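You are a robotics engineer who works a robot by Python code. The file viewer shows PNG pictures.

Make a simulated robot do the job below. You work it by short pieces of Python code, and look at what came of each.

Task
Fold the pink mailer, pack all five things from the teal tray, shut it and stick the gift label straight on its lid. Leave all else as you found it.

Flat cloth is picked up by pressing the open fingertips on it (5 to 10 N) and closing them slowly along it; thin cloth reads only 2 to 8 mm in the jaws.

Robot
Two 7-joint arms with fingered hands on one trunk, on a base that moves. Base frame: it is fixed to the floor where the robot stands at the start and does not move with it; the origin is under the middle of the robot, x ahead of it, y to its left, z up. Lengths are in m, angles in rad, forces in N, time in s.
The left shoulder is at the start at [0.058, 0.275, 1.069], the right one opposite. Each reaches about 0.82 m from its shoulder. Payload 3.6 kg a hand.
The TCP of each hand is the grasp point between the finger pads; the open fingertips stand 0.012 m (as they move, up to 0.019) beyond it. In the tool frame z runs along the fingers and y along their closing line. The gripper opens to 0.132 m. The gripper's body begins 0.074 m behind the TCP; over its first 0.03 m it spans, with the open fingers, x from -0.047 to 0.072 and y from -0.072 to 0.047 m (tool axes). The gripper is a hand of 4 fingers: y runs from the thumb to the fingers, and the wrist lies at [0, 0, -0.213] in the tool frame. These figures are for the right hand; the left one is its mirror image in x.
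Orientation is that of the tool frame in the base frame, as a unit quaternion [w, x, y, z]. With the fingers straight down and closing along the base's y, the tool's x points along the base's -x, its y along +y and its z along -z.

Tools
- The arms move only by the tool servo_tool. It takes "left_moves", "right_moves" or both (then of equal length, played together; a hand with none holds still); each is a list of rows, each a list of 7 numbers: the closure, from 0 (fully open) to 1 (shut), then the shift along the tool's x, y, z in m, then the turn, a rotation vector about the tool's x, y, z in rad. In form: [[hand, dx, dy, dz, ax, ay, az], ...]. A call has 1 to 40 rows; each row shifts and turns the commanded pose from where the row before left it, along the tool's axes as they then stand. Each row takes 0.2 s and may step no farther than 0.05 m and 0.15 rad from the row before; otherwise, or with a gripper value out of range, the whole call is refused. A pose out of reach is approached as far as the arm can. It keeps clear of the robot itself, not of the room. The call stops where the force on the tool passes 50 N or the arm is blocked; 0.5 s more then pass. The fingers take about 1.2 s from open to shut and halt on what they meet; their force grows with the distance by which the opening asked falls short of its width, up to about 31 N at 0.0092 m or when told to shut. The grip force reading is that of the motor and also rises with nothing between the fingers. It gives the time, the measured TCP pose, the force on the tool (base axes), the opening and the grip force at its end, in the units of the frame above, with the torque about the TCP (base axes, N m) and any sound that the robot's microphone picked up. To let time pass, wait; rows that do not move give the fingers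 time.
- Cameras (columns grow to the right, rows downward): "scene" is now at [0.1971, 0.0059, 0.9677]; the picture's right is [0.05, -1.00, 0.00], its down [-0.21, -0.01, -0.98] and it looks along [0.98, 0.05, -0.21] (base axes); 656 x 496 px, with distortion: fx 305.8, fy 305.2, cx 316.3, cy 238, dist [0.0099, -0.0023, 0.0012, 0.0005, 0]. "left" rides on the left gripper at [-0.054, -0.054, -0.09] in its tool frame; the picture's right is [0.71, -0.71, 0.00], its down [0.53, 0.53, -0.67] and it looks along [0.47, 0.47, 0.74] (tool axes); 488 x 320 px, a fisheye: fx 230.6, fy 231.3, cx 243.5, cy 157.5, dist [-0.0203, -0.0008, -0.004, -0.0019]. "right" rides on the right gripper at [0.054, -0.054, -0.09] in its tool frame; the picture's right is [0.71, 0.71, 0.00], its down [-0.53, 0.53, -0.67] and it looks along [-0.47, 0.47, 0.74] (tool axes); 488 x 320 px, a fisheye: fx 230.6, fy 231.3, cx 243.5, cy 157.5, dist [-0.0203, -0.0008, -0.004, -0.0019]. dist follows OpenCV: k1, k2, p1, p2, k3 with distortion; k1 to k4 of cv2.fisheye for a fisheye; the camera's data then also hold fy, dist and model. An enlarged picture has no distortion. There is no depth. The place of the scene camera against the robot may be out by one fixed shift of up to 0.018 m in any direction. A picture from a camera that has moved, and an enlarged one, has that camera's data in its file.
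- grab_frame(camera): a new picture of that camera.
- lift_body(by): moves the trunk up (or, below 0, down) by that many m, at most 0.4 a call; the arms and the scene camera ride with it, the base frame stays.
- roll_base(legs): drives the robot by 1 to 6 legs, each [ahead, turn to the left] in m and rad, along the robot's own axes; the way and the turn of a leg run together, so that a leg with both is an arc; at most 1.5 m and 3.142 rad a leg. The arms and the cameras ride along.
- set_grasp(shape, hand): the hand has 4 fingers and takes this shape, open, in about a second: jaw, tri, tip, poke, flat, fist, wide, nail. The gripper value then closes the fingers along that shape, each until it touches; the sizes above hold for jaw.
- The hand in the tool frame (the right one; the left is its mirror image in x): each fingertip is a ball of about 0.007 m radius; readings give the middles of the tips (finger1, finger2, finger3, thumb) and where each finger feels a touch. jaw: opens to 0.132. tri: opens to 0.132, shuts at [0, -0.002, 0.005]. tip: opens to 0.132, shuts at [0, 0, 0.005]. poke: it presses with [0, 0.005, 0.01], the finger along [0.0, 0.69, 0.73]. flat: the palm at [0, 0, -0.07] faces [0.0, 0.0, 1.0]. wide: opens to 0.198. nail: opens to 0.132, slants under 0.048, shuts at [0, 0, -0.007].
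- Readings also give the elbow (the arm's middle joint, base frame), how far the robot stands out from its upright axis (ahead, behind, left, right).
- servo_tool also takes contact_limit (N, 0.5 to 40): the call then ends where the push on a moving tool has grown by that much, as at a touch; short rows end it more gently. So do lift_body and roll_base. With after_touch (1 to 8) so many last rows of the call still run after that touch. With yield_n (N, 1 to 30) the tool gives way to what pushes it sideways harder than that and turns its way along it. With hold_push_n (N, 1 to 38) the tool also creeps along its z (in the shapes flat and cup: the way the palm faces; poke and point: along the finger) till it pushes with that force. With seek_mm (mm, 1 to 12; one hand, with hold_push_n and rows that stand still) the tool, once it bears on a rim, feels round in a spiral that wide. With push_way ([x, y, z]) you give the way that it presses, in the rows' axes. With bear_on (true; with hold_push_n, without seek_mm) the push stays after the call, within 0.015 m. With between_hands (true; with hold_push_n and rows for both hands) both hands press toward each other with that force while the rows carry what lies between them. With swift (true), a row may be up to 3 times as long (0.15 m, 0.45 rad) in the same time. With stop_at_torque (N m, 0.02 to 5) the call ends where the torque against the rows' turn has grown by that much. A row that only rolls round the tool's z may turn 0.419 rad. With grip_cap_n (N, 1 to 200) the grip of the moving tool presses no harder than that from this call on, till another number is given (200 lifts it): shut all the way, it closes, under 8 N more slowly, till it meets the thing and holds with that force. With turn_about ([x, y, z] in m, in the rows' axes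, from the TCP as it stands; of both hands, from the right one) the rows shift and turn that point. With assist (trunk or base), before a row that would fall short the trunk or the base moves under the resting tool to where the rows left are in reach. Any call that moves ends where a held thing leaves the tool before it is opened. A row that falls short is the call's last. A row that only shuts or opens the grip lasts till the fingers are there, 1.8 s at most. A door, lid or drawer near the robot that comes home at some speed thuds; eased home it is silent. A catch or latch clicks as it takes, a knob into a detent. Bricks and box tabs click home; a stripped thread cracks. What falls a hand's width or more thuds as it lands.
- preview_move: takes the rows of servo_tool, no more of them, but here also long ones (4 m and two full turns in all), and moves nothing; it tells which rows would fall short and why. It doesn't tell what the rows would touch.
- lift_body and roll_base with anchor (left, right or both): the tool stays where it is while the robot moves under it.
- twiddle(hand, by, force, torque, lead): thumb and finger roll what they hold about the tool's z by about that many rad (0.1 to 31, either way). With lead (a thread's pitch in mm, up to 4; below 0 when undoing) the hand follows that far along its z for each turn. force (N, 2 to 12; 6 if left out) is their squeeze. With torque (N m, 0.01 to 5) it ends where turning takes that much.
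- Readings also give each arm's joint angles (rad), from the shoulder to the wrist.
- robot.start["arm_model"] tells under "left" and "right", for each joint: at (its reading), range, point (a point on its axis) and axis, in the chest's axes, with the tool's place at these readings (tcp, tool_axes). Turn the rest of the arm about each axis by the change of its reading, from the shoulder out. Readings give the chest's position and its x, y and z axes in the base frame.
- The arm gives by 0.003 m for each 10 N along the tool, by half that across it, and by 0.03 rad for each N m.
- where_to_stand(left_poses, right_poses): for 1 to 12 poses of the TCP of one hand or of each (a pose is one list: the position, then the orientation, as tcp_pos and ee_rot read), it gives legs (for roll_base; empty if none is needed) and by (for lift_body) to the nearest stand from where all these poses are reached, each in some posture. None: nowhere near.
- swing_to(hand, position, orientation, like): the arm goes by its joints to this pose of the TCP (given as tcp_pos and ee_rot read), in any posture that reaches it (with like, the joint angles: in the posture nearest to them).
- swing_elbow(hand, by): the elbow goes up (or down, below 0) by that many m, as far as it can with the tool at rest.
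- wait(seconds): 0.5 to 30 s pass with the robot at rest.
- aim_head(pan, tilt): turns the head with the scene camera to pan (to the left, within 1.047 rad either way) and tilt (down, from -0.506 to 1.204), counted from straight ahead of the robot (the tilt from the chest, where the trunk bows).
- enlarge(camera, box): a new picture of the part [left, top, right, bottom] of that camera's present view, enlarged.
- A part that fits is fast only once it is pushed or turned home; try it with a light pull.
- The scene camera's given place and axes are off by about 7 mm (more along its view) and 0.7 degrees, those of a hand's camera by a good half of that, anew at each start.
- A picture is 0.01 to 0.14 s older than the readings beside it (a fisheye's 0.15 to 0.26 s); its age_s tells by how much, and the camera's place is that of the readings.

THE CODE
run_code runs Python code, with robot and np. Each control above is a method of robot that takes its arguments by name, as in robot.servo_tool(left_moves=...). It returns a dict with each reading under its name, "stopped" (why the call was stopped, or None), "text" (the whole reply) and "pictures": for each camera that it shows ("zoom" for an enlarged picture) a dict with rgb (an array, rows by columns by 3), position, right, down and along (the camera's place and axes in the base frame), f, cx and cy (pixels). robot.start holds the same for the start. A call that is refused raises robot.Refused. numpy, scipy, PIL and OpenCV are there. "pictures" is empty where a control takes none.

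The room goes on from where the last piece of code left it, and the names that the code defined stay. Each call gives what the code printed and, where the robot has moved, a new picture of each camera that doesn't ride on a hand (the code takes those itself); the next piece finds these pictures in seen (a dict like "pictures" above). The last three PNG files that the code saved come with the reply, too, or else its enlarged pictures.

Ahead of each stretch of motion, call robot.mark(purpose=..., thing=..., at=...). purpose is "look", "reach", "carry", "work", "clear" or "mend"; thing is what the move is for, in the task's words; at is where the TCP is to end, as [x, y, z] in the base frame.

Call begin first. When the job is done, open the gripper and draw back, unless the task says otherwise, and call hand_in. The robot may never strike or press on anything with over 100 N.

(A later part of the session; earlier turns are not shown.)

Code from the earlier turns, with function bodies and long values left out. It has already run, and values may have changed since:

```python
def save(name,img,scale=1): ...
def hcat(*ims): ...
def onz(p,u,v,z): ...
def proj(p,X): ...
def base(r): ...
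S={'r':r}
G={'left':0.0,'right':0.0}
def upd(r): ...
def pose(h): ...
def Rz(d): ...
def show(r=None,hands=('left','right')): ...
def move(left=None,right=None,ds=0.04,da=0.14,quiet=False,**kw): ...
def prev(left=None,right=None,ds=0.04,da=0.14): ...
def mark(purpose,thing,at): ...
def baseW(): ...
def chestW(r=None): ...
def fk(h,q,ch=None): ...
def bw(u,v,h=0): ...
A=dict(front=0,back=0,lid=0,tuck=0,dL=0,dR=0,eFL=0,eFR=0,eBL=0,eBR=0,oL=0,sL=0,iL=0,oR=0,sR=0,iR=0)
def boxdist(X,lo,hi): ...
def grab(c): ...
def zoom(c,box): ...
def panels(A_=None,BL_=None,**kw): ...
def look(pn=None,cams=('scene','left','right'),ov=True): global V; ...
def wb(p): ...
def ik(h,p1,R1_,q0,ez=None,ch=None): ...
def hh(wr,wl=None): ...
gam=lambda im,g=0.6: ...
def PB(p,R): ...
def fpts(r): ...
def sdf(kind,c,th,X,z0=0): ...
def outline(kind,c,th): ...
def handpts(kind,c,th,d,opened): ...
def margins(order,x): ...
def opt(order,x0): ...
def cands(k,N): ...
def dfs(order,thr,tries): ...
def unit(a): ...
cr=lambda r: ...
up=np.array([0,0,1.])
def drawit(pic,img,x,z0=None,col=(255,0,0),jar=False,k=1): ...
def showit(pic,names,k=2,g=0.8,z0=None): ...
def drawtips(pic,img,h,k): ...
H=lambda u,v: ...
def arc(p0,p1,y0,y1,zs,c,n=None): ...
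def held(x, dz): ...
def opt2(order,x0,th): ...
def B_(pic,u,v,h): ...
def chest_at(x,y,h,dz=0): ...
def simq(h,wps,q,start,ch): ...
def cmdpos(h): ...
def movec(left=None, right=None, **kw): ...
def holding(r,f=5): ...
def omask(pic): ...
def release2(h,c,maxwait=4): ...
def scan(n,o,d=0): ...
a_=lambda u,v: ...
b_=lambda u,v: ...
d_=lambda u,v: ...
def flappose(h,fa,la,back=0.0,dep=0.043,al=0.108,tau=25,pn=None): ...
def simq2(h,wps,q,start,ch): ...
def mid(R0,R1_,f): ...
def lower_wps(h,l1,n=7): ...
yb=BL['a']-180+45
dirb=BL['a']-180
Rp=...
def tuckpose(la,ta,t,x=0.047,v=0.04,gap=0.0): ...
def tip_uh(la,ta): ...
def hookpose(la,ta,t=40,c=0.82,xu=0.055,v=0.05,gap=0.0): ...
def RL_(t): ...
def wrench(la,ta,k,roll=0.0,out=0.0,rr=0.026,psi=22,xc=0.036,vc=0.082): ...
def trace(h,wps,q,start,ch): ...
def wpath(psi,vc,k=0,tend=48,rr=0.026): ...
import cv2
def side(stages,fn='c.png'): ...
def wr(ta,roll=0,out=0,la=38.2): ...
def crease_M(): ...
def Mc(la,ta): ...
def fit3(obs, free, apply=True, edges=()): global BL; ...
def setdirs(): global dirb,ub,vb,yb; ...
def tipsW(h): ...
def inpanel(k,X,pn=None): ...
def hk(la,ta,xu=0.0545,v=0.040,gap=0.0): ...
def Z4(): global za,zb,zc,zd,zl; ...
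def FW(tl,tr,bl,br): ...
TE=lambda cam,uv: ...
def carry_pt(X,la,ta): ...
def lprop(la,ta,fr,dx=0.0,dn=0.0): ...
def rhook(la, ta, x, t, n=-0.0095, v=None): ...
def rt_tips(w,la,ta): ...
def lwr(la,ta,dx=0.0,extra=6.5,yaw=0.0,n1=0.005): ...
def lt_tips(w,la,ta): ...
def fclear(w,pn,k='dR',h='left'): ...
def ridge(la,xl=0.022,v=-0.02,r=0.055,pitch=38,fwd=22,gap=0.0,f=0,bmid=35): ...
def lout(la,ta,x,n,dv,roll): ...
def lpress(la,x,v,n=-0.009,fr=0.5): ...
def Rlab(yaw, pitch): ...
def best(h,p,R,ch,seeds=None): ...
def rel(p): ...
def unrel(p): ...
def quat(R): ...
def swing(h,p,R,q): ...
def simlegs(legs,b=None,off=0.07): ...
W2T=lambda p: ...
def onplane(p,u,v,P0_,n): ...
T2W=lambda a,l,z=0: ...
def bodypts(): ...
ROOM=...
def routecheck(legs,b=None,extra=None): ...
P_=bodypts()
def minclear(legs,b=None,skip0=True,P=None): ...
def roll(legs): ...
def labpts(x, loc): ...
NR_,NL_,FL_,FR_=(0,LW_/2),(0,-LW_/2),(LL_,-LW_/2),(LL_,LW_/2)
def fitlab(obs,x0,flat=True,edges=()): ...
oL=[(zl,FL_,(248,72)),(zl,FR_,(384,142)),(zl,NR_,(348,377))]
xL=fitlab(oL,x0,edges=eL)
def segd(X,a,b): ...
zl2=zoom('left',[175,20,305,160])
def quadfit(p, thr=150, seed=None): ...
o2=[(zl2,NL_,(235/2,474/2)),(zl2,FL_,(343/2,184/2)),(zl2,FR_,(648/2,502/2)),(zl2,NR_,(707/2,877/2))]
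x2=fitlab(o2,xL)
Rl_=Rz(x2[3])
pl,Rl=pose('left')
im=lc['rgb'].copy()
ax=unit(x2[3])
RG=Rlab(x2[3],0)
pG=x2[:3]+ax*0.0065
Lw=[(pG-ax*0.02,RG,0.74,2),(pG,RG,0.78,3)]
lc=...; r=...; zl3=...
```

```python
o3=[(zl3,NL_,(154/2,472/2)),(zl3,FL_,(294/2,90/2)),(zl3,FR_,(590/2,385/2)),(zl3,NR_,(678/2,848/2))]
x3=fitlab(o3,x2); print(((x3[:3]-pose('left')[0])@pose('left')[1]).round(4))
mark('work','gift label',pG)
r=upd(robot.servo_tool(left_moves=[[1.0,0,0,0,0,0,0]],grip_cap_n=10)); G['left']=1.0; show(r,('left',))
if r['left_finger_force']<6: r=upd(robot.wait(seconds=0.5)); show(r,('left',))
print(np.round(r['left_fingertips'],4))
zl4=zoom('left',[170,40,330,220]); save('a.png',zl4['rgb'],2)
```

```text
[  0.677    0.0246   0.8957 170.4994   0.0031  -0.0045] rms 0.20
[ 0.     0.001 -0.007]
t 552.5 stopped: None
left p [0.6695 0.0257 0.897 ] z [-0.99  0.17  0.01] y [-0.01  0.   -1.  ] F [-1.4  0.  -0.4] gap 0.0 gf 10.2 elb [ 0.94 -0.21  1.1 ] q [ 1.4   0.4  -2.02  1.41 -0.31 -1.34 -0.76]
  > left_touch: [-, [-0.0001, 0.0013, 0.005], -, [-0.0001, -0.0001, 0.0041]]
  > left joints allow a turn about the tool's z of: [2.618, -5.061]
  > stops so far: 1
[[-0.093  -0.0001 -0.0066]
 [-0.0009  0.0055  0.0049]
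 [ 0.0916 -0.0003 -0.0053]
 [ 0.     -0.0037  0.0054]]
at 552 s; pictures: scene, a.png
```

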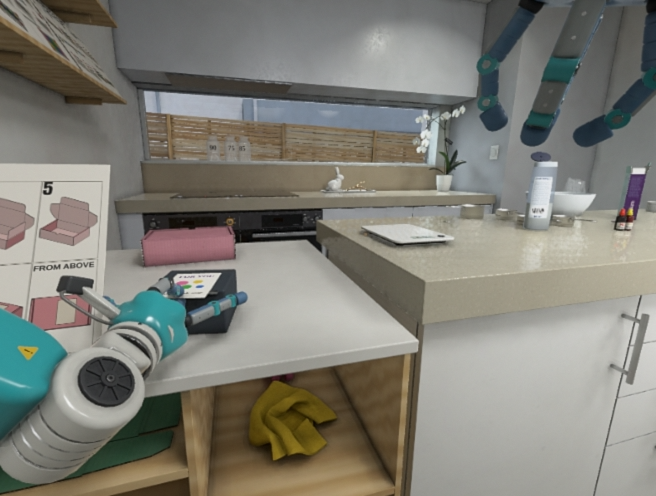

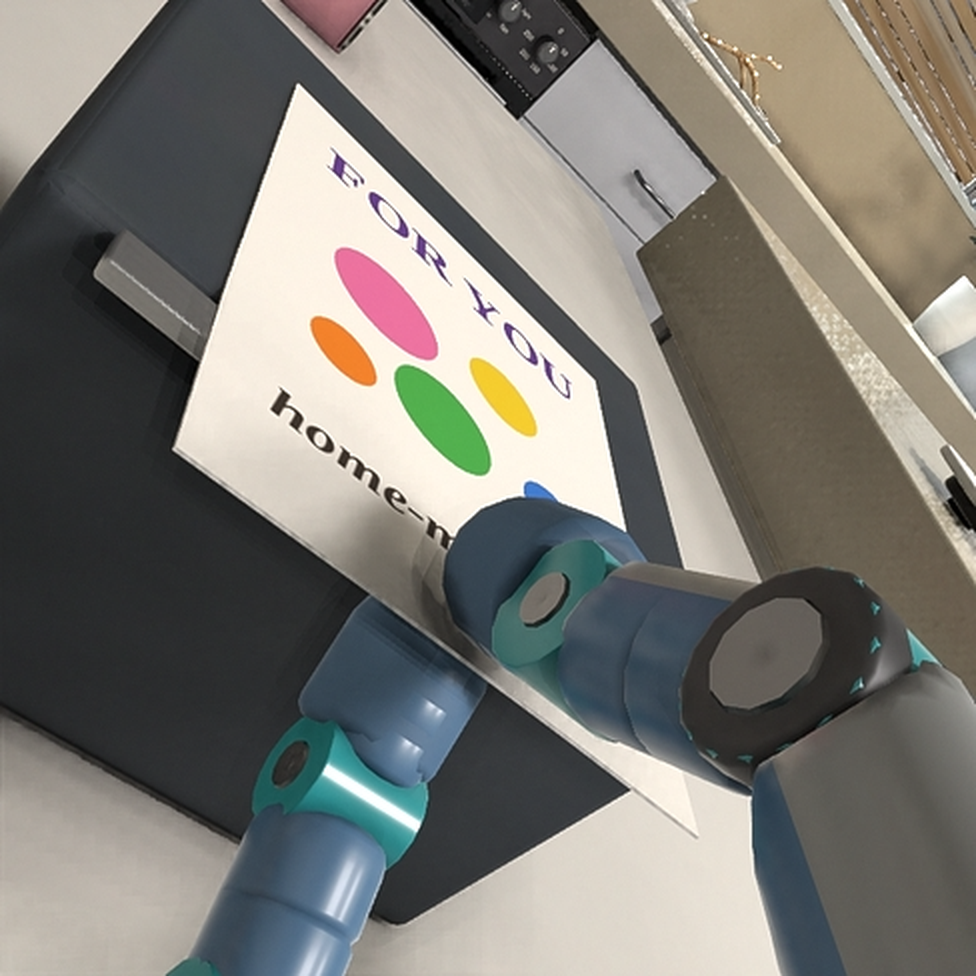

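```python
pl,Rl=pose('left')
mark('work','gift label',pl-ax*0.03+up*0.008)
r=move(left=[(pl-ax*0.012+up*0.002,Rl,1.0,3),(pl-ax*0.03+up*0.008,Rl,1.0,3)],contact_limit=8)
print(np.round(r['left_fingertips'],4),r['left_torque'])
zl4=zoom('left',[170,40,330,220]); zs=zoom('scene',[130,245,260,345]); save('a.png',hcat(cv2.resize(zl4['rgb'],(502,502)),zs['rgb']),1.4)
```

```text
t 554.3 stopped: None
left p [0.6985 0.0204 0.9063] z [-0.99  0.17  0.  ] y [-0.  0. -1.] F [-0.8 -0.4 -0.6] gap 0.0 gf 9.5 elb [ 0.94 -0.22  1.11] q [ 1.41  0.45 -2.02  1.56 -0.31 -1.44 -0.79]
  > left_touch: [-, [0.0003, 0.0016, 0.0046], -, [0.0001, 0.0007, 0.0041]]
  > left joints allow a turn about the tool's z of: [2.618, -5.236]
  > stops so far: 1
[[-0.0796 -0.0004  0.0028]
 [ 0.      0.0052  0.0039]
 [ 0.0749 -0.0005  0.0037]
 [ 0.0002 -0.0042  0.0038]] [-0.04, -0.01, -0.03]
at 554 s; pictures: scene, a.png
```

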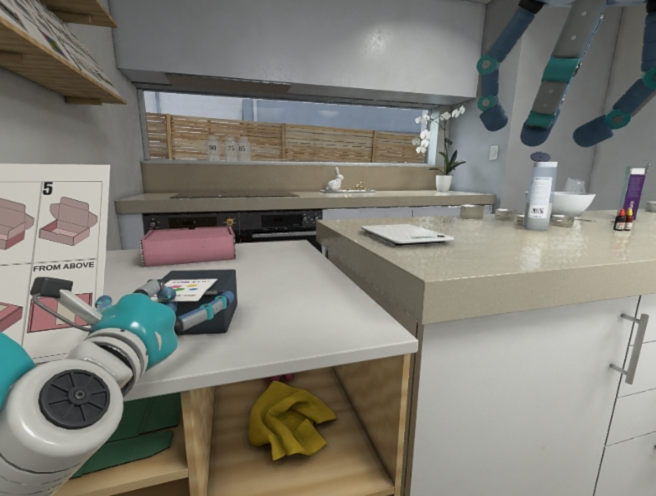

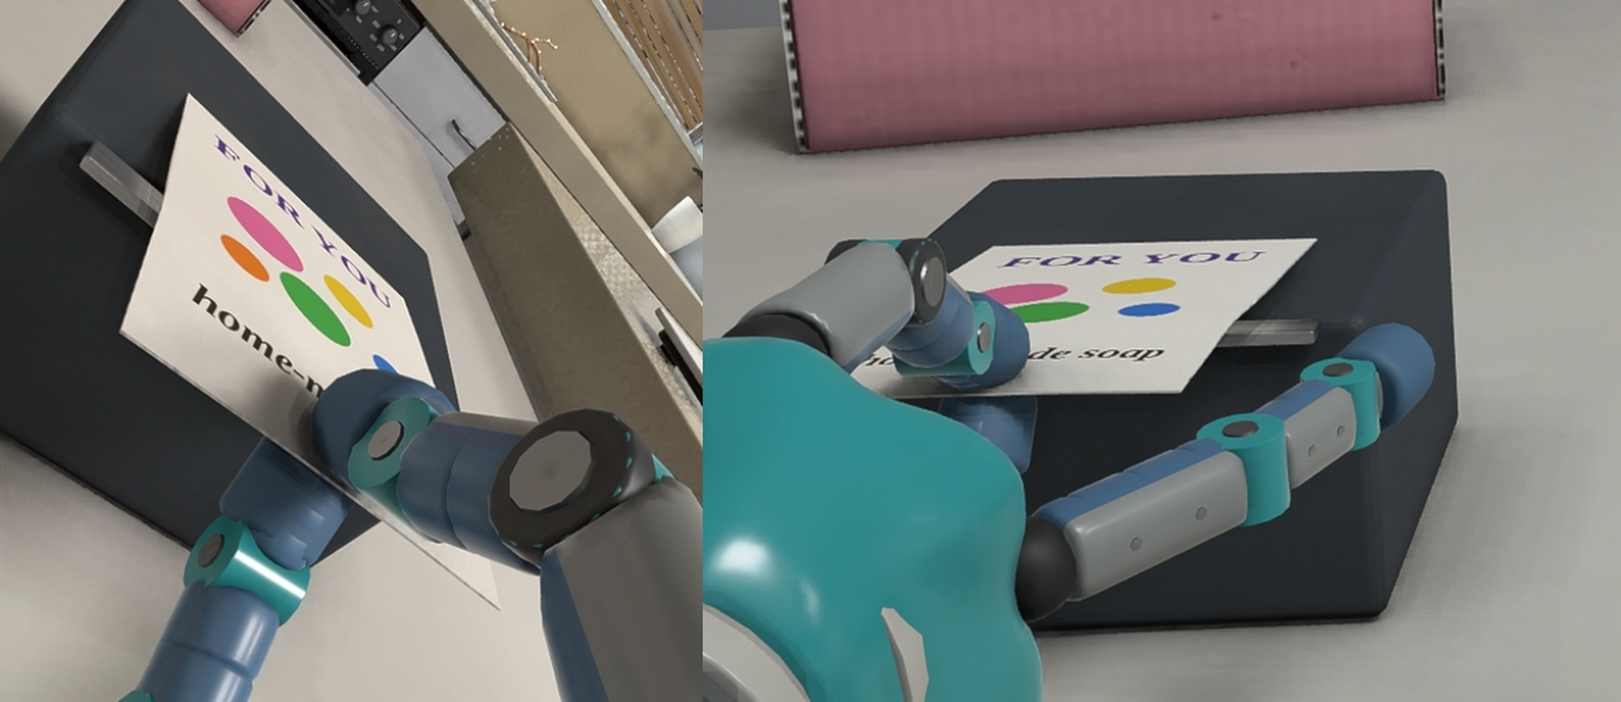

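```python
pl,Rl=pose('left'); hd=baseW()[2]
pC=unrel([0.52,0.11,1.06]); RC=Rlab(hd-8,0)
Lw=[(pl-ax*0.02+up*0.04,Rl,1.0,3),(pC,RC,1.0,6)]
q,t=simq2('left',Lw,np.array(S['r']['left_joint angles']),(pl,Rl),chestW()); print(t,rel(fk('left',q)[2][3]).round(2),pC.round(3),hh((*pose('right'),G['right']),(pC,RC,1.0)))
r=prev(left=Lw)
if 'every row is in reach' in r['text']:
    mark('carry','gift label',pC)
    r=move(left=Lw); print(np.round(r['left_fingertips'],4),r['stands out'])
    lc=grab('left'); rc=grab('right'); save('a.png',hcat(lc['rgb'],rc['rgb']),1.7)
```

```text
y -0.28..-0.22 z 1.12..1.23 err 0.000 margin 0.30(j4) |j6|min 1.45 end [ 1.69  0.75 -1.93  2.22 -0.14 -1.66 -0.97] [0.34 0.37 1.23] [ 0.784 -0.002  1.06 ] Rf2/Lbody 297
9 rows: every row is in reach
left fingertips at the last pose, as now bent (base frame): [[0.47, 0.134, 1.06], [0.487, 0.056, 1.054], [0.503, -0.017, 1.059], [0.487, 0.056, 1.063]]
t 556.6 stopped: None
left p [ 0.7847 -0.0009  1.0601] z [-0.98  0.19 -0.  ] y [-0.   -0.01 -1.  ] F [-0.1  0.6 -0.1] gap 0.0 gf 9.5 elb [ 0.95 -0.27  1.23] q [ 1.69  0.74 -1.92  2.22 -0.13 -1.67 -0.98]
  > left_touch: [-, [-0.0007, 0.0004, 0.0028], -, [0.0001, 0.0004, 0.0038]]
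  > left joints allow a turn about the tool's z of: [2.793, -5.585]
  > stops so far: 1
[[-0.0796 -0.0004  0.0028]
 [ 0.      0.0052  0.0039]
 [ 0.0749 -0.0005  0.0037]
 [ 0.0002 -0.0042  0.0038]] [0.541, 0.254, 0.442, 0.578]
at 557 s; pictures: scene, a.png
```

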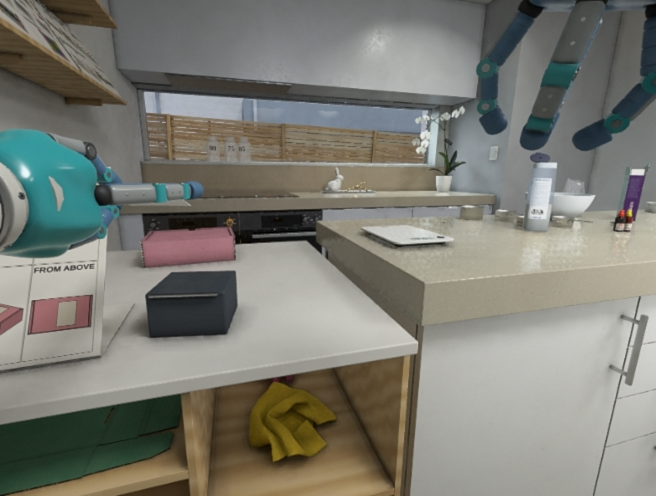

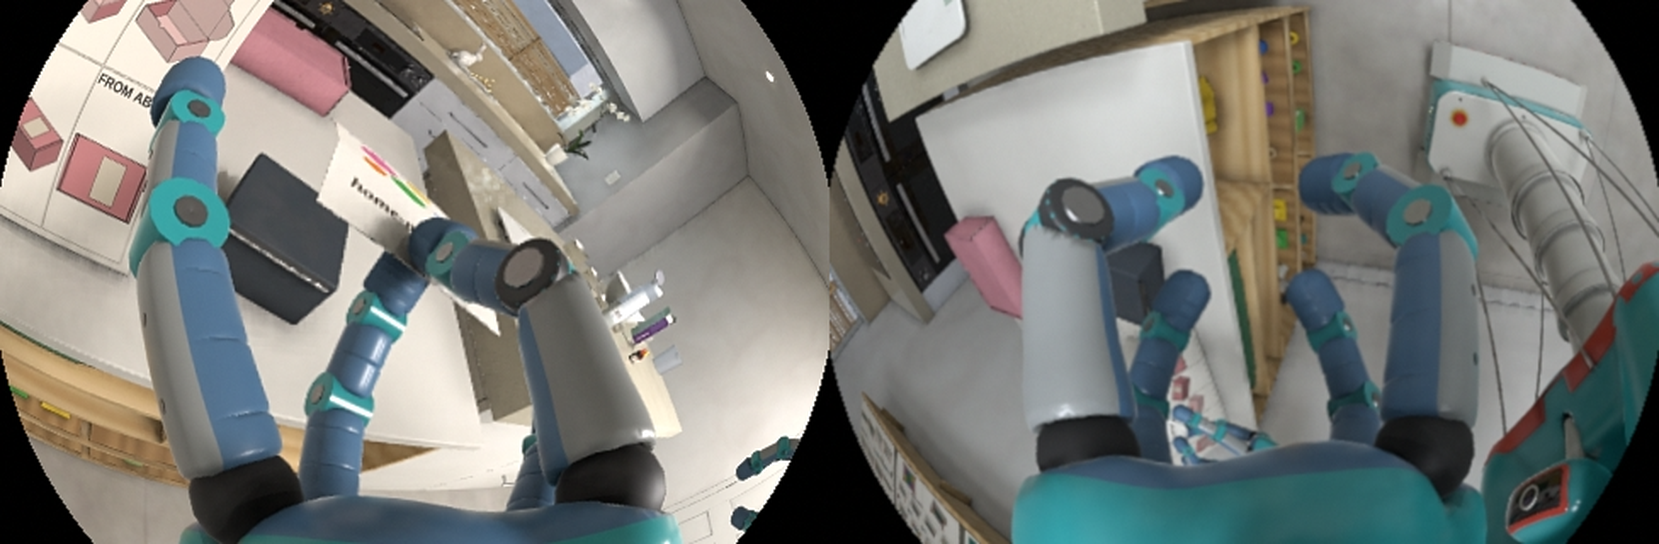

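```python
zl=zoom('left',[170,50,310,210]); zs=zoom('scene',[70,150,230,270]); save('a.png',hcat(cv2.resize(zl['rgb'],(502,502)),zs['rgb']),1.4)
pr,Rr=pose('right'); qr=np.array(S['r']['right_joint angles']); ch=chestW(); print(rel(pr))
for t in([0.50,-0.17,1.11],[0.54,-0.15,1.11],[0.56,-0.18,1.10]):
    q,tx=simq2('right',[(unrel(t),Rr,G['right'])],qr,(pr,Rr),ch); print(t,rel(fk('right',q,ch)[2][3]).round(2),tx[-70:],hh((unrel(t),Rr,G['right'])))
```

```text
[ 0.407  -0.2517  1.116 ]
[0.5, -0.17, 1.11] [ 0.32 -0.42  1.23]  0.26(j6) |j6|min 1.74 end [ 1.56  0.9  -0.99  1.8  -1.7   1.74  2.04] Rf2/Lf3 209
[0.54, -0.15, 1.11] [ 0.33 -0.39  1.23]  0.26(j6) |j6|min 1.71 end [ 1.59  0.8  -1.02  1.6  -1.75  1.71  1.94] Rf2/Lf3 189
[0.56, -0.18, 1.1] [ 0.33 -0.41  1.22]  0.27(j6) |j6|min 1.67 end [ 1.55  0.84 -1.02  1.55 -1.77  1.67  1.85] Rf2/Lf3 216
at 557 s; pictures: a.png
```

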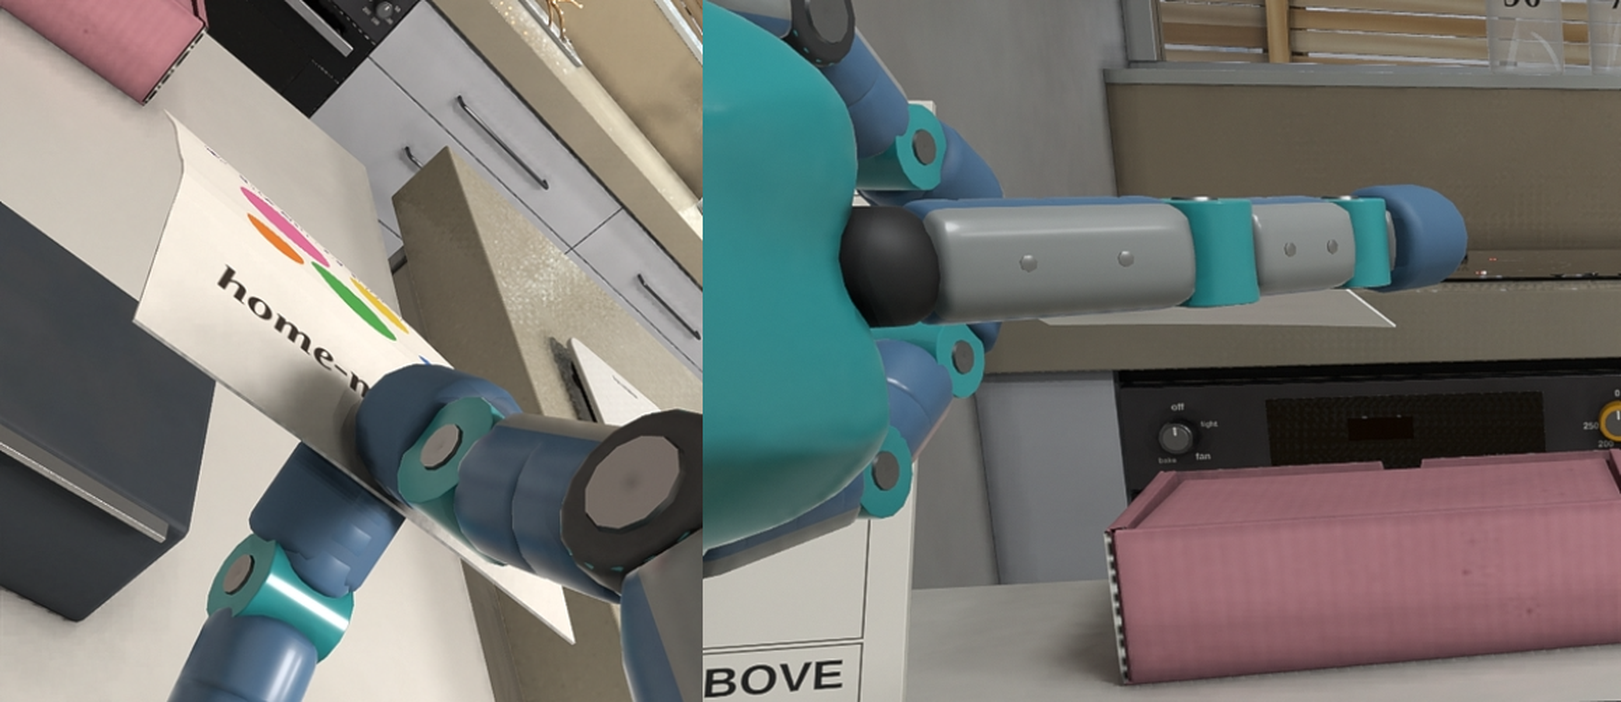

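```python
tR=unrel([0.53,-0.16,1.11])
r=prev(right=[(tR,Rr,G['right'],4)])
mark('carry','gift label',[0.09,-0.047,1.06])
if 'every row is in reach' in r['text']: r=move(right=[(tR,Rr,G['right'],4)]); print(r['stands out'])
def refresh():
    global P_
    lab=rel(pose('left')[0]+pose('left')[1][:,2]*0.11); P_=np.vstack([bodypts(),[*lab,0.04]])
refresh()
h0=np.radians(base(S['r'])[2])
L=[[-0.30,-0.85],[0.35,-np.pi/2-h0+0.85],[1.0,0]]; routecheck(L,extra=P_[-1:])
m,e=minclear(L,skip0=True); print(m)
if m>0.08: r=roll(L); print(r['left_finger_force'],r.get('left_touch'),[l for l in r['text'].split('\n') if 'cut' in l])
```

```text
4 rows: every row is in reach
right fingertips at the last pose, as now bent (base frame): [[0.573, -0.216, 1.098], [0.561, -0.176, 1.097], [0.598, -0.165, 1.112], [0.61, -0.205, 1.112]]
t 558.3 stopped: None
right p [0.7883 0.2668 1.1121] z [-0.34  0.03 -0.94] y [ 0.59 -0.77 -0.24] F [-0.6  0.5  0.6] gap 0.0447 gf 0.0 elb [1.   0.5  1.23] q [ 1.59  0.83 -1.01  1.65 -1.73  1.73  1.96]
  > left_touch: [-, [0.0, 0.0011, 0.0033], -, [0.0001, 0.0002, 0.004]]
  > right joints allow a turn about the tool's z of: [1.047, -4.887]
  > stops so far: 1
[0.569, 0.256, 0.443, 0.47]
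[-0.3  -0.85] [ -0.818  -0.516 -51.8  ] {'island': 0.192, 'table': 0.178, 'wall': 0.208, 'card': 0.074}
[ 0.35 -0.67] [ -0.706  -0.841 -90.   ] {'wall': 0.232}
[1. 0.] [ -0.706  -1.841 -90.   ] {}
0.24533833632260552
plan [ -0.705  -1.84  -90.   ]
None 567.6 [ -0.727   -1.8362 -90.3225] [0.568, 0.25, 0.444, 0.47]
9.8 [None, [0.0005, 0.0007, 0.0037], None, [0.0002, 0.0, 0.0042]] []
at 568 s; pictures: scene
```

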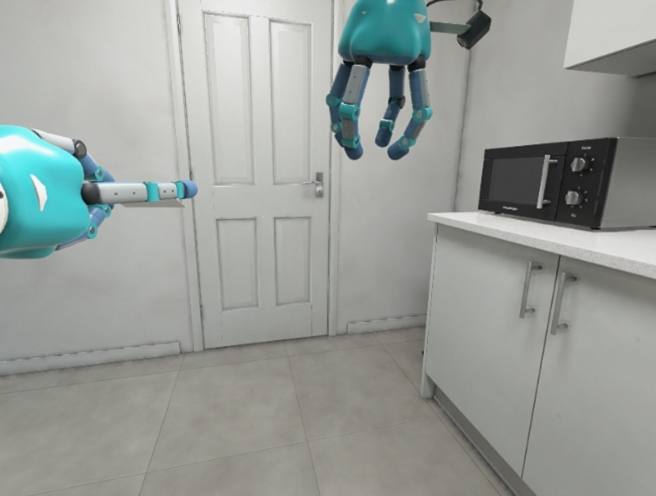

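```python
h0=np.radians(base(S['r'])[2])
L=[[0.75,0.0],[0.81,-h0]]; routecheck(L,extra=P_[-1:])
m,e=minclear(L,skip0=False)
if m>0.1:
    r=roll(L); print(r['left_finger_force'],[l for l in r['text'].split('\n') if 'cut' in l])
    b=base(r); h0=np.radians(b[2]); res=[]
    for t1 in(-0.04,0,0.04):
        for d1 in np.arange(0.6,1.1,0.05):
            for d2 in(0.7,0.8,0.9):
                L=[[d1,t1-h0*0.0],[d2,np.pi/2-h0-t1]]; m,e=minclear(L+[[0.5,0]],skip0=False); res.append((m,L,e))
    res.sort(key=lambda x:-x[0]); L=res[0][1]; routecheck(L+[[0.5,0]],extra=P_[-1:])
```

```text
[0.75 0.  ] [ -0.731  -2.586 -90.3  ] {}
[0.81 1.58] [-0.217 -3.103  0.   ] {'island': 0.143, 'endwall': 0.151}
plan [-0.217 -3.103  0.   ]
None 576.5 [-0.1983 -3.1918 -0.5401] [0.569, 0.25, 0.446, 0.467]
10.0 ['cut short: leg 2']
[0.8  0.04] [ 0.602 -3.183  1.8  ] {'island': 0.218, 'endwall': 0.117}
[0.8  1.54] [ 1.105 -2.663 90.   ] {'pier': 0.131, 'island': 0.119, 'endwall': 0.192}
[0.5 0. ] [ 1.105 -2.163 90.   ] {'island': 0.135}
at 576 s; pictures: scene
```

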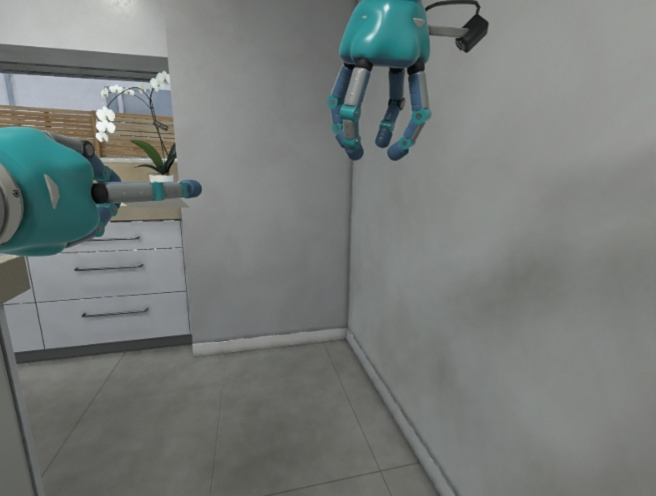

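```python
h0=np.radians(base(S['r'])[2])
L=[[0.75,0.04],[0.8,np.pi/2-h0-0.04]]; routecheck(L,extra=P_[-1:]); print('with overshoot'); routecheck([[0.85,0.04],L[1]],extra=P_[-1:])
r=roll(L); print(r['left_finger_force'],[l for l in r['text'].split('\n') if 'cut' in l])
```

```text
[0.75 0.04] [ 0.552 -3.184  1.8  ] {'island': 0.219, 'endwall': 0.117}
[0.8  1.54] [ 1.055 -2.664 90.   ] {'pier': 0.181, 'island': 0.073, 'endwall': 0.191}
with overshoot
[0.85 0.04] [ 0.652 -3.183  1.8  ] {'island': 0.22, 'endwall': 0.117}
[0.8  1.54] [ 1.155 -2.663 90.   ] {'pier': 0.081, 'island': 0.162, 'endwall': 0.192}
plan [ 1.055 -2.665 90.   ]
None 585.0 [ 1.1046 -2.6664 88.7268] [0.568, 0.254, 0.448, 0.466]
9.9 ['cut short: leg 2']
at 585 s; pictures: scene
```

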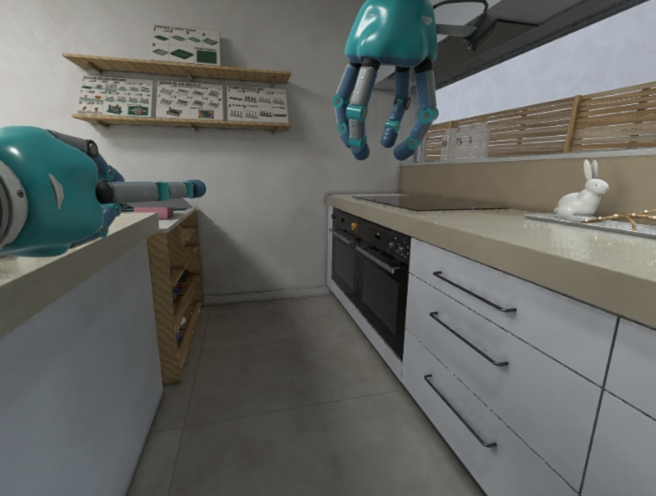

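```python
zL=0.823+0.072
ql=np.array(S['r']['left_joint angles']); qr=np.array(S['r']['right_joint angles'])
hc=rel(grab('scene')['position']); print('head cam rel',hc)
pP=bw(0.039,0.0195,0); pP[2]=zL+0.027; RP=Rlab(dirb,35)
pD=bw(-0.04,0.0195,0); pD[2]=zL+0.013
print(dirb,yb,pP,pD)
for st in((-0.44,0.0,10),(-0.44,0.03,10),(-0.42,0.02,15),(-0.46,0.0,18),(-0.42,0.04,4)):
    c2=chest_at(*st); q,e=ik('left',pP,RP,ql,1.16,c2); pts=fk('left',q,c2)[2]; H0=Rz(st[2])@hc+np.array([st[0],st[1],0])
    s='%s L %s elb %s head %.3f'%(st,q.round(2),pts[3].round(2),segd(H0[None],pts[3],pts[5])[0])
    q,e=ik('right',pD,Rp(0),qr,1.15,c2); s+='\n     R e %.3f %s elb %s'%(e,q.round(2),fk('right',q,c2)[2][3].round(2)); print(s)
```

```text
head cam rel [ 0.2087 -0.024   1.0776]
4.219425307314651 49.21942530731465 [ 0.1058 -0.0458  0.922 ] [ 0.1846 -0.04    0.908 ]
(-0.44, 0.0, 10) L [ 1.68 -0.04 -1.7   1.26  0.67 -1.27 -1.25] elb [-0.14  0.2   1.16] head 0.139
     R e 0.000 [ 1.47  0.45 -1.32  0.83 -1.58  1.47  1.55] elb [-0.03 -0.23  1.15]
(-0.44, 0.03, 10) L [ 1.72 -0.15 -1.72  1.12  0.73 -1.23 -1.27] elb [-0.15  0.19  1.16] head 0.128
     R e 0.000 [ 1.44  0.54 -1.31  0.93 -1.59  1.47  1.56] elb [-0.03 -0.23  1.15]
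(-0.42, 0.02, 15) L [ 1.74 -0.2  -1.71  1.15  0.71 -1.23 -1.27] elb [-0.15  0.19  1.16] head 0.109
     R e 0.000 [ 1.37  0.73 -1.28  1.24 -1.61  1.47  1.75] elb [ 0.01 -0.27  1.15]
(-0.46, 0.0, 18) L [ 1.77 -0.26 -1.78  0.94  0.8  -1.04 -1.37] elb [-0.2   0.17  1.16] head 0.117
     R e 0.000 [ 1.39  0.68 -1.29  1.02 -1.59  1.47  1.63] elb [-0.01 -0.25  1.15]
(-0.42, 0.04, 4) L [ 1.68 -0.04 -1.69  1.3   0.69 -1.39 -1.18] elb [-0.1   0.21  1.16] head 0.132
     R e 0.000 [ 1.48  0.42 -1.32  0.87 -1.59  1.47  1.51] elb [-0.04 -0.23  1.15]
at 585 s; pictures: none, as the robot has not moved
```

```python
ROOM['shelf']=([0.05,-0.21,1.36],[1.55,0.1,1.9]); ROOM['box']=([0.52,-0.68,0.8],[0.70,-0.42,0.91])
h0=np.radians(base(S['r'])[2])
L=[[0.5,-0.14],[1.15,0.0]]; routecheck(L,extra=P_[-1:])
r=roll(L); print(r['left_finger_force'],[l for l in r['text'].split('\n') if 'cut' in l])
def lastturn(tg=(1.18,-0.56,188)):
    b=base(S['r']); h0=np.radians(b[2]%360); res=[]
    for hm in range(100,176,8):
        t1=np.radians(hm)-h0; t2=np.radians(tg[2]-hm)
        for d0 in(0,0.08,0.16,0.24):
            dv=np.array(tg[:2])-b[:2]-d0*np.array([np.cos(h0),np.sin(h0)])
            Mx=np.c_[np.sinc(t1/2/np.pi)*np.array([np.cos(h0+t1/2),np.sin(h0+t1/2)]),np.sinc(t2/2/np.pi)*np.array([np.cos(h0+t1+t2/2),np.sin(h0+t1+t2/2)])]
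            s=np.linalg.solve(Mx,dv)
            if s.min()<0: continue
            L=([[d0,0]] if d0 else [])+[[s[0],t1],[s[1],t2]]; res.append((minclear(L,skip0=False)[0],L))
    res.sort(key=lambda x:-x[0]); return res
res=lastturn()
for m,L in res[:5]: print(round(m,3),np.round(L,2).tolist())
```

```text
[ 0.5  -0.14] [ 1.151 -2.169 80.7  ] {'island': 0.125}
[1.15 0.  ] [ 1.337 -1.034 80.7  ] {'counter': 0.224, 'island': 0.157}
plan [ 1.336 -1.034 80.7  ]
None 593.6 [ 1.3083 -1.0071 81.8513] [0.567, 0.25, 0.447, 0.467]
9.8 []
-0.023 [[0.36, 0.32], [0.17, 1.54]]
-0.023 [[0.08, 0.0], [0.27, 0.32], [0.18, 1.54]]
-0.023 [[0.16, 0.0], [0.18, 0.32], [0.2, 1.54]]
-0.023 [[0.24, 0.0], [0.09, 0.32], [0.22, 1.54]]
-0.023 [[0.39, 0.46], [0.12, 1.4]]
at 594 s; pictures: scene
```

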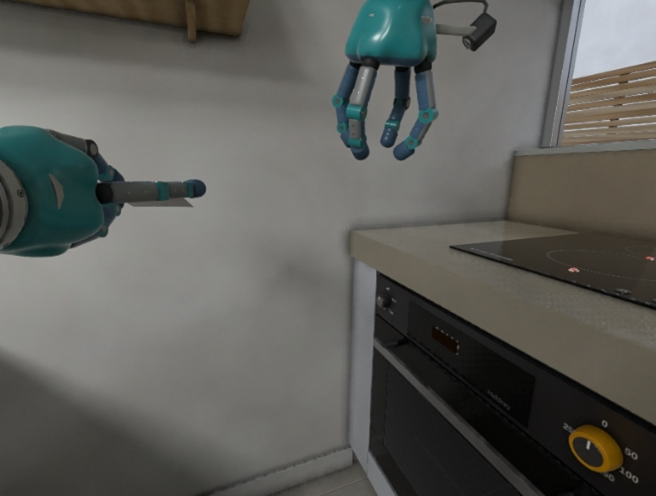

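```python
P0_=P_.copy(); P_=P0_.copy(); P_[14+5:14+14,2]-=0.08; P_[14:14+5,2]-=np.linspace(0,0.04,5)
res=lastturn((1.18,-0.57,188))
for m,L in res[:5]: print(round(m,3),np.round(L,2).tolist())
def detail(L):
    b=base(S['r'])
    for d,t in L:
        st=simlegs([[d/12,t/12]]*12,b); m={}
        for s in st:
            X=np.c_[P_[:,:2]@Rz(s[2])[:2,:2].T+s[:2],P_[:,2]]
            for k,(lo,hi) in ROOM.items(): m[k]=min(m.get(k,9),(boxdist(X,lo,hi)-P_[:,3]).min())
        b=st[-1]; print(np.round([d,t],2),b,{k:round(float(v),3) for k,v in m.items() if v<0.2})
detail(res[0][1])
```

```text
0.041 [[0.24, 0.0], [0.28, 1.57], [0.01, 0.28]]
0.039 [[0.24, 0.0], [0.26, 1.43], [0.03, 0.42]]
0.038 [[0.24, 0.0], [0.08, 0.32], [0.22, 1.54]]
0.037 [[0.24, 0.0], [0.13, 0.6], [0.17, 1.26]]
0.037 [[0.24, 0.0], [0.24, 1.29], [0.06, 0.56]]
[0.24 0.  ] [ 1.342 -0.77  81.9  ] {'counter': 0.162, 'wall': 0.127, 'shelf': 0.111}
[0.28 1.57] [  1.192  -0.571 172.   ] {'counter': 0.171, 'table': 0.142, 'wall': 0.041, 'shelf': 0.057, 'box': 0.076}
[0.01 0.28] [  1.18   -0.571 188.   ] {'table': 0.142, 'wall': 0.095, 'shelf': 0.1, 'box': 0.052}
at 594 s; pictures: none, as the robot has not moved
```

```python
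pr,Rr=pose('right'); tR=pr-up*0.075
mark('carry','gift label',[0.09,-0.047,1.06])
r=move(right=[(tR,Rr,G['right'],3)],quiet=True); refresh()
TG=(1.175,-0.615,185)
res=lastturn(TG); print(round(res[0][0],3),np.round(res[0][1],2).tolist())
r=roll([[0.17,0.0]])
res=lastturn(TG); res=[x for x in res if len(x[1])==2]; L=res[0][1]; detail(L)
if res[0][0]>0.06:
    r=roll(L); print(baseW(),r['left_finger_force'],[l for l in r['text'].split('\n') if 'cut' in l])
```

```text
0.055 [[0.16, 0.0], [0.3, 1.43], [0.0, 0.37]]
plan [ 1.332 -0.839 81.9  ]
None 596.7 [ 1.3313 -0.8421 81.794 ] [0.568, 0.251, 0.447, 0.474]
[0.29 1.43] [  1.185  -0.616 164.   ] {'counter': 0.195, 'table': 0.127, 'wall': 0.079, 'shelf': 0.055, 'box': 0.082}
[0.01 0.37] [  1.175  -0.615 185.   ] {'island': 0.18, 'table': 0.131, 'wall': 0.102, 'shelf': 0.082, 'box': 0.055}
at 597 s; pictures: scene
```

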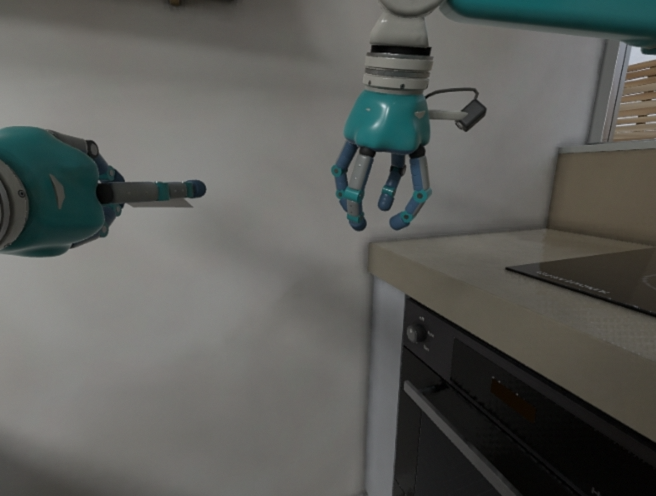

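```python
rc=grab('right'); im=rc['rgb'].copy()
for a0,l0,a1,l1,z in((0.76,0.03,1.85,0.03,0),(0.75,-0.95,0.75,0.0,0.82)):
    pts=proj(rc,np.array([T2W(a0+(a1-a0)*f,l0+(l1-l0)*f,z) for f in np.linspace(0,1,20)]))
    cv2.polylines(im,[pts.round().astype(np.int32)],False,(255,255,0),1)
save('a.png',im,2.5)
```

```text
at 597 s; pictures: a.png
```

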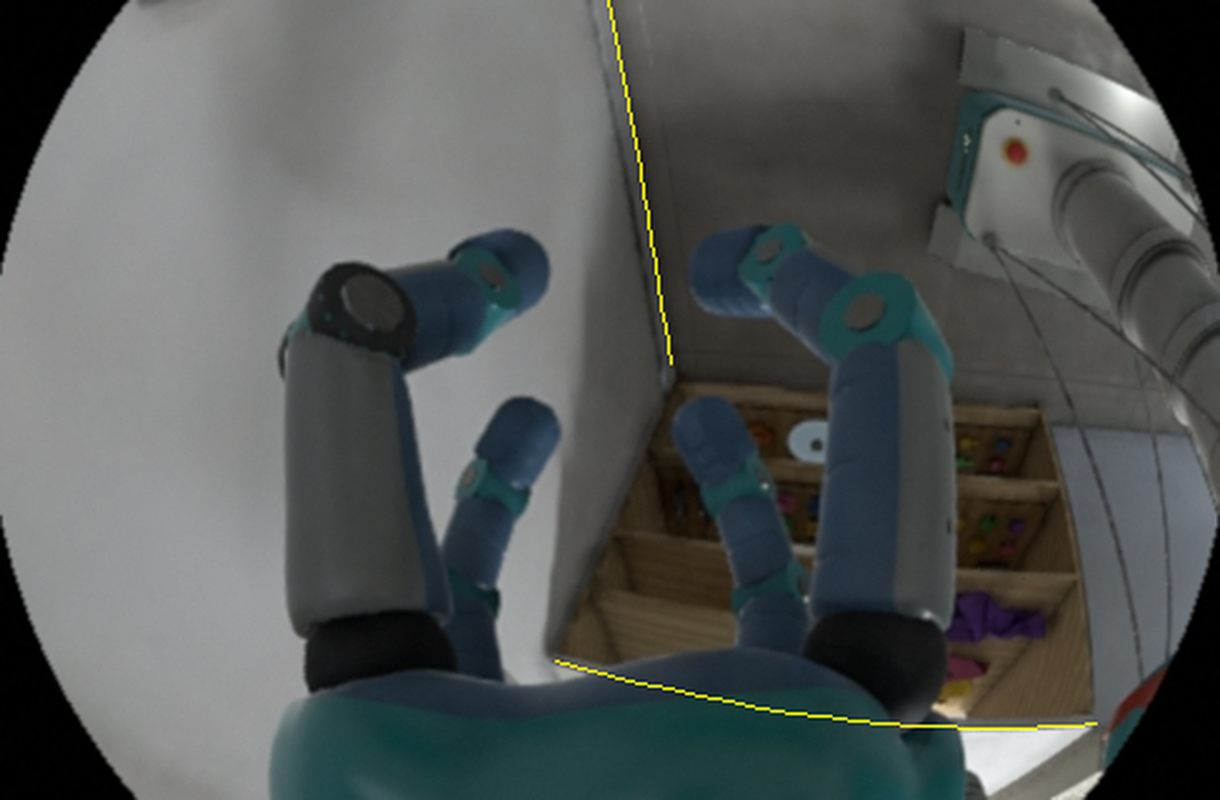

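```python
r=roll(L); print(baseW(),r['left_finger_force'],[l for l in r['text'].split('\n') if 'cut' in l]); show(r)
A['lid']=95; look(panels())
```

```text
plan [  1.175  -0.615 185.   ]
None 602.6 [   1.1656   -0.5479 -174.0317] [0.566, 0.257, 0.446, 0.476]
(np.float64(-0.41558299421016515), np.float64(-0.022116350300480488), np.float64(5.968325203515008)) 10.1 ['cut short: leg 1']
t 602.6 stopped: None
left p [0.0875 0.1377 1.0636] z [ 1.   -0.04  0.  ] y [ 0.    0.01 -1.  ] F [ 0.6 -0.4 -0.6] gap 0.0 gf 10.1 elb [-0.12  0.39  1.23] q [ 1.69  0.76 -1.93  2.24 -0.15 -1.66 -0.98]
right p [ 0.1243 -0.1255  1.0364] z [ 0.34  0.02 -0.94] y [-0.7   0.68 -0.24] F [-0.9  0.1  0.8] gap 0.0447 gf 0.1 elb [-0.05 -0.4   1.19] q [ 1.46  0.81 -1.07  1.73 -1.84  1.62  2.03]
  > left_touch: [-, [-0.0007, 0.0008, 0.0044], -, [0.0, 0.0012, 0.0036]]
  > stops so far: 1
  > cut short: leg 1
at 603 s; pictures: scene, a.png, b.png
```

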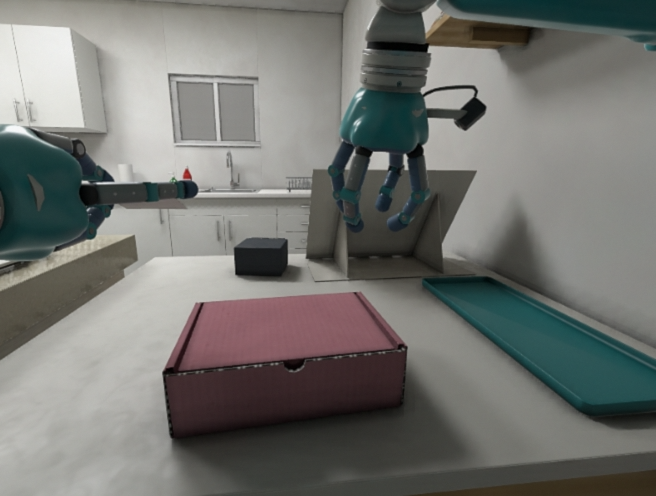

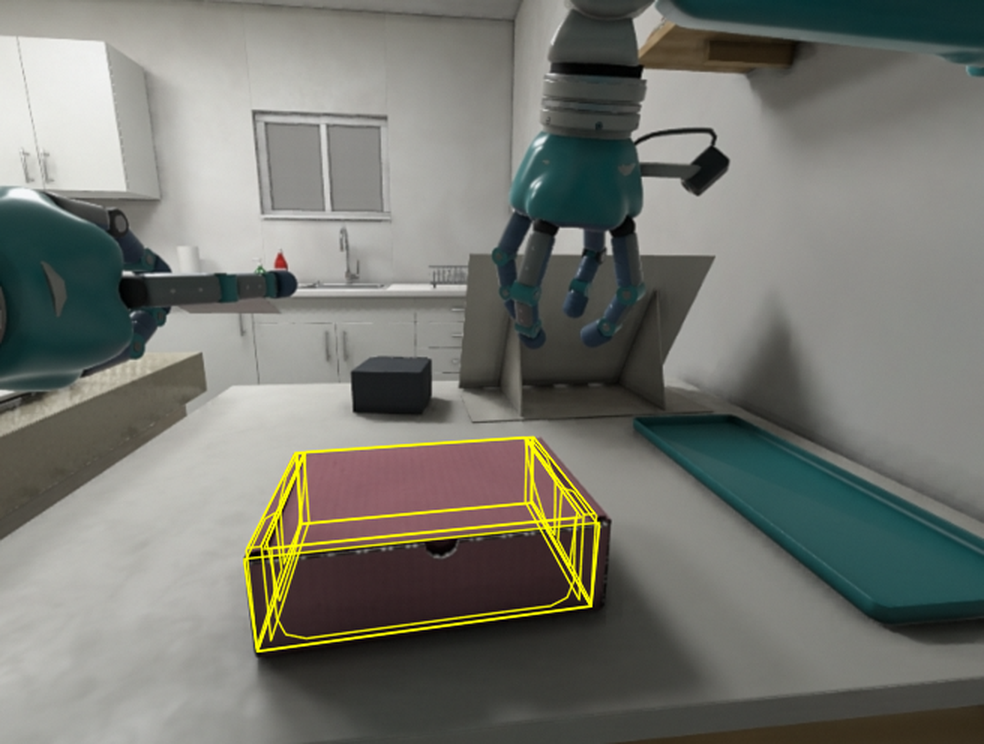

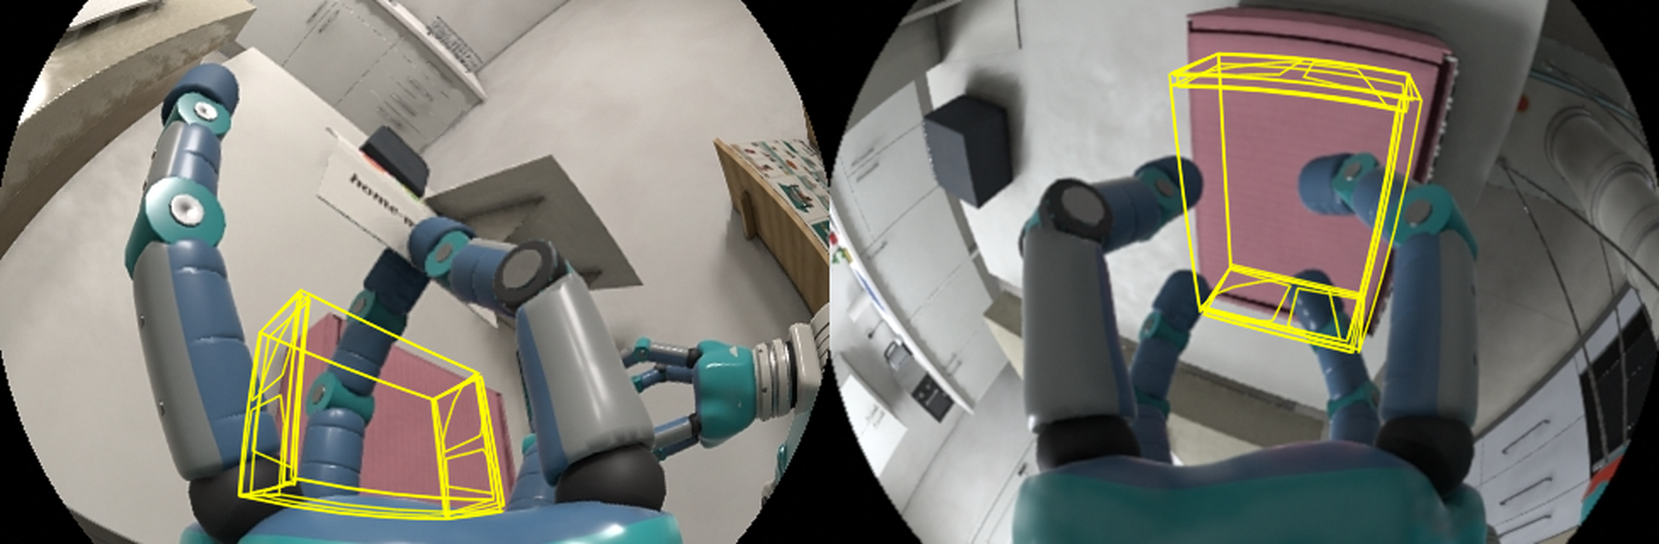

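```python
r=upd(robot.wait(seconds=0.5)); print(baseW())
look(panels())
zs=zoom('scene',[145,270,425,450]); zr=zoom('right',[180,10,380,220]); save('c.png',hcat(gam(zs['rgb']),cv2.resize(gam(zr['rgb']),(502,502))),1.5); print(zs['rgb'].shape,zr['rgb'].shape)
```

```text
(np.float64(-0.4168915905260135), np.float64(-0.02340769676140709), np.float64(6.197508321567341))
(502, 656, 3) (488, 488, 3)
at 603 s; pictures: scene, a.png, b.png, c.png
```

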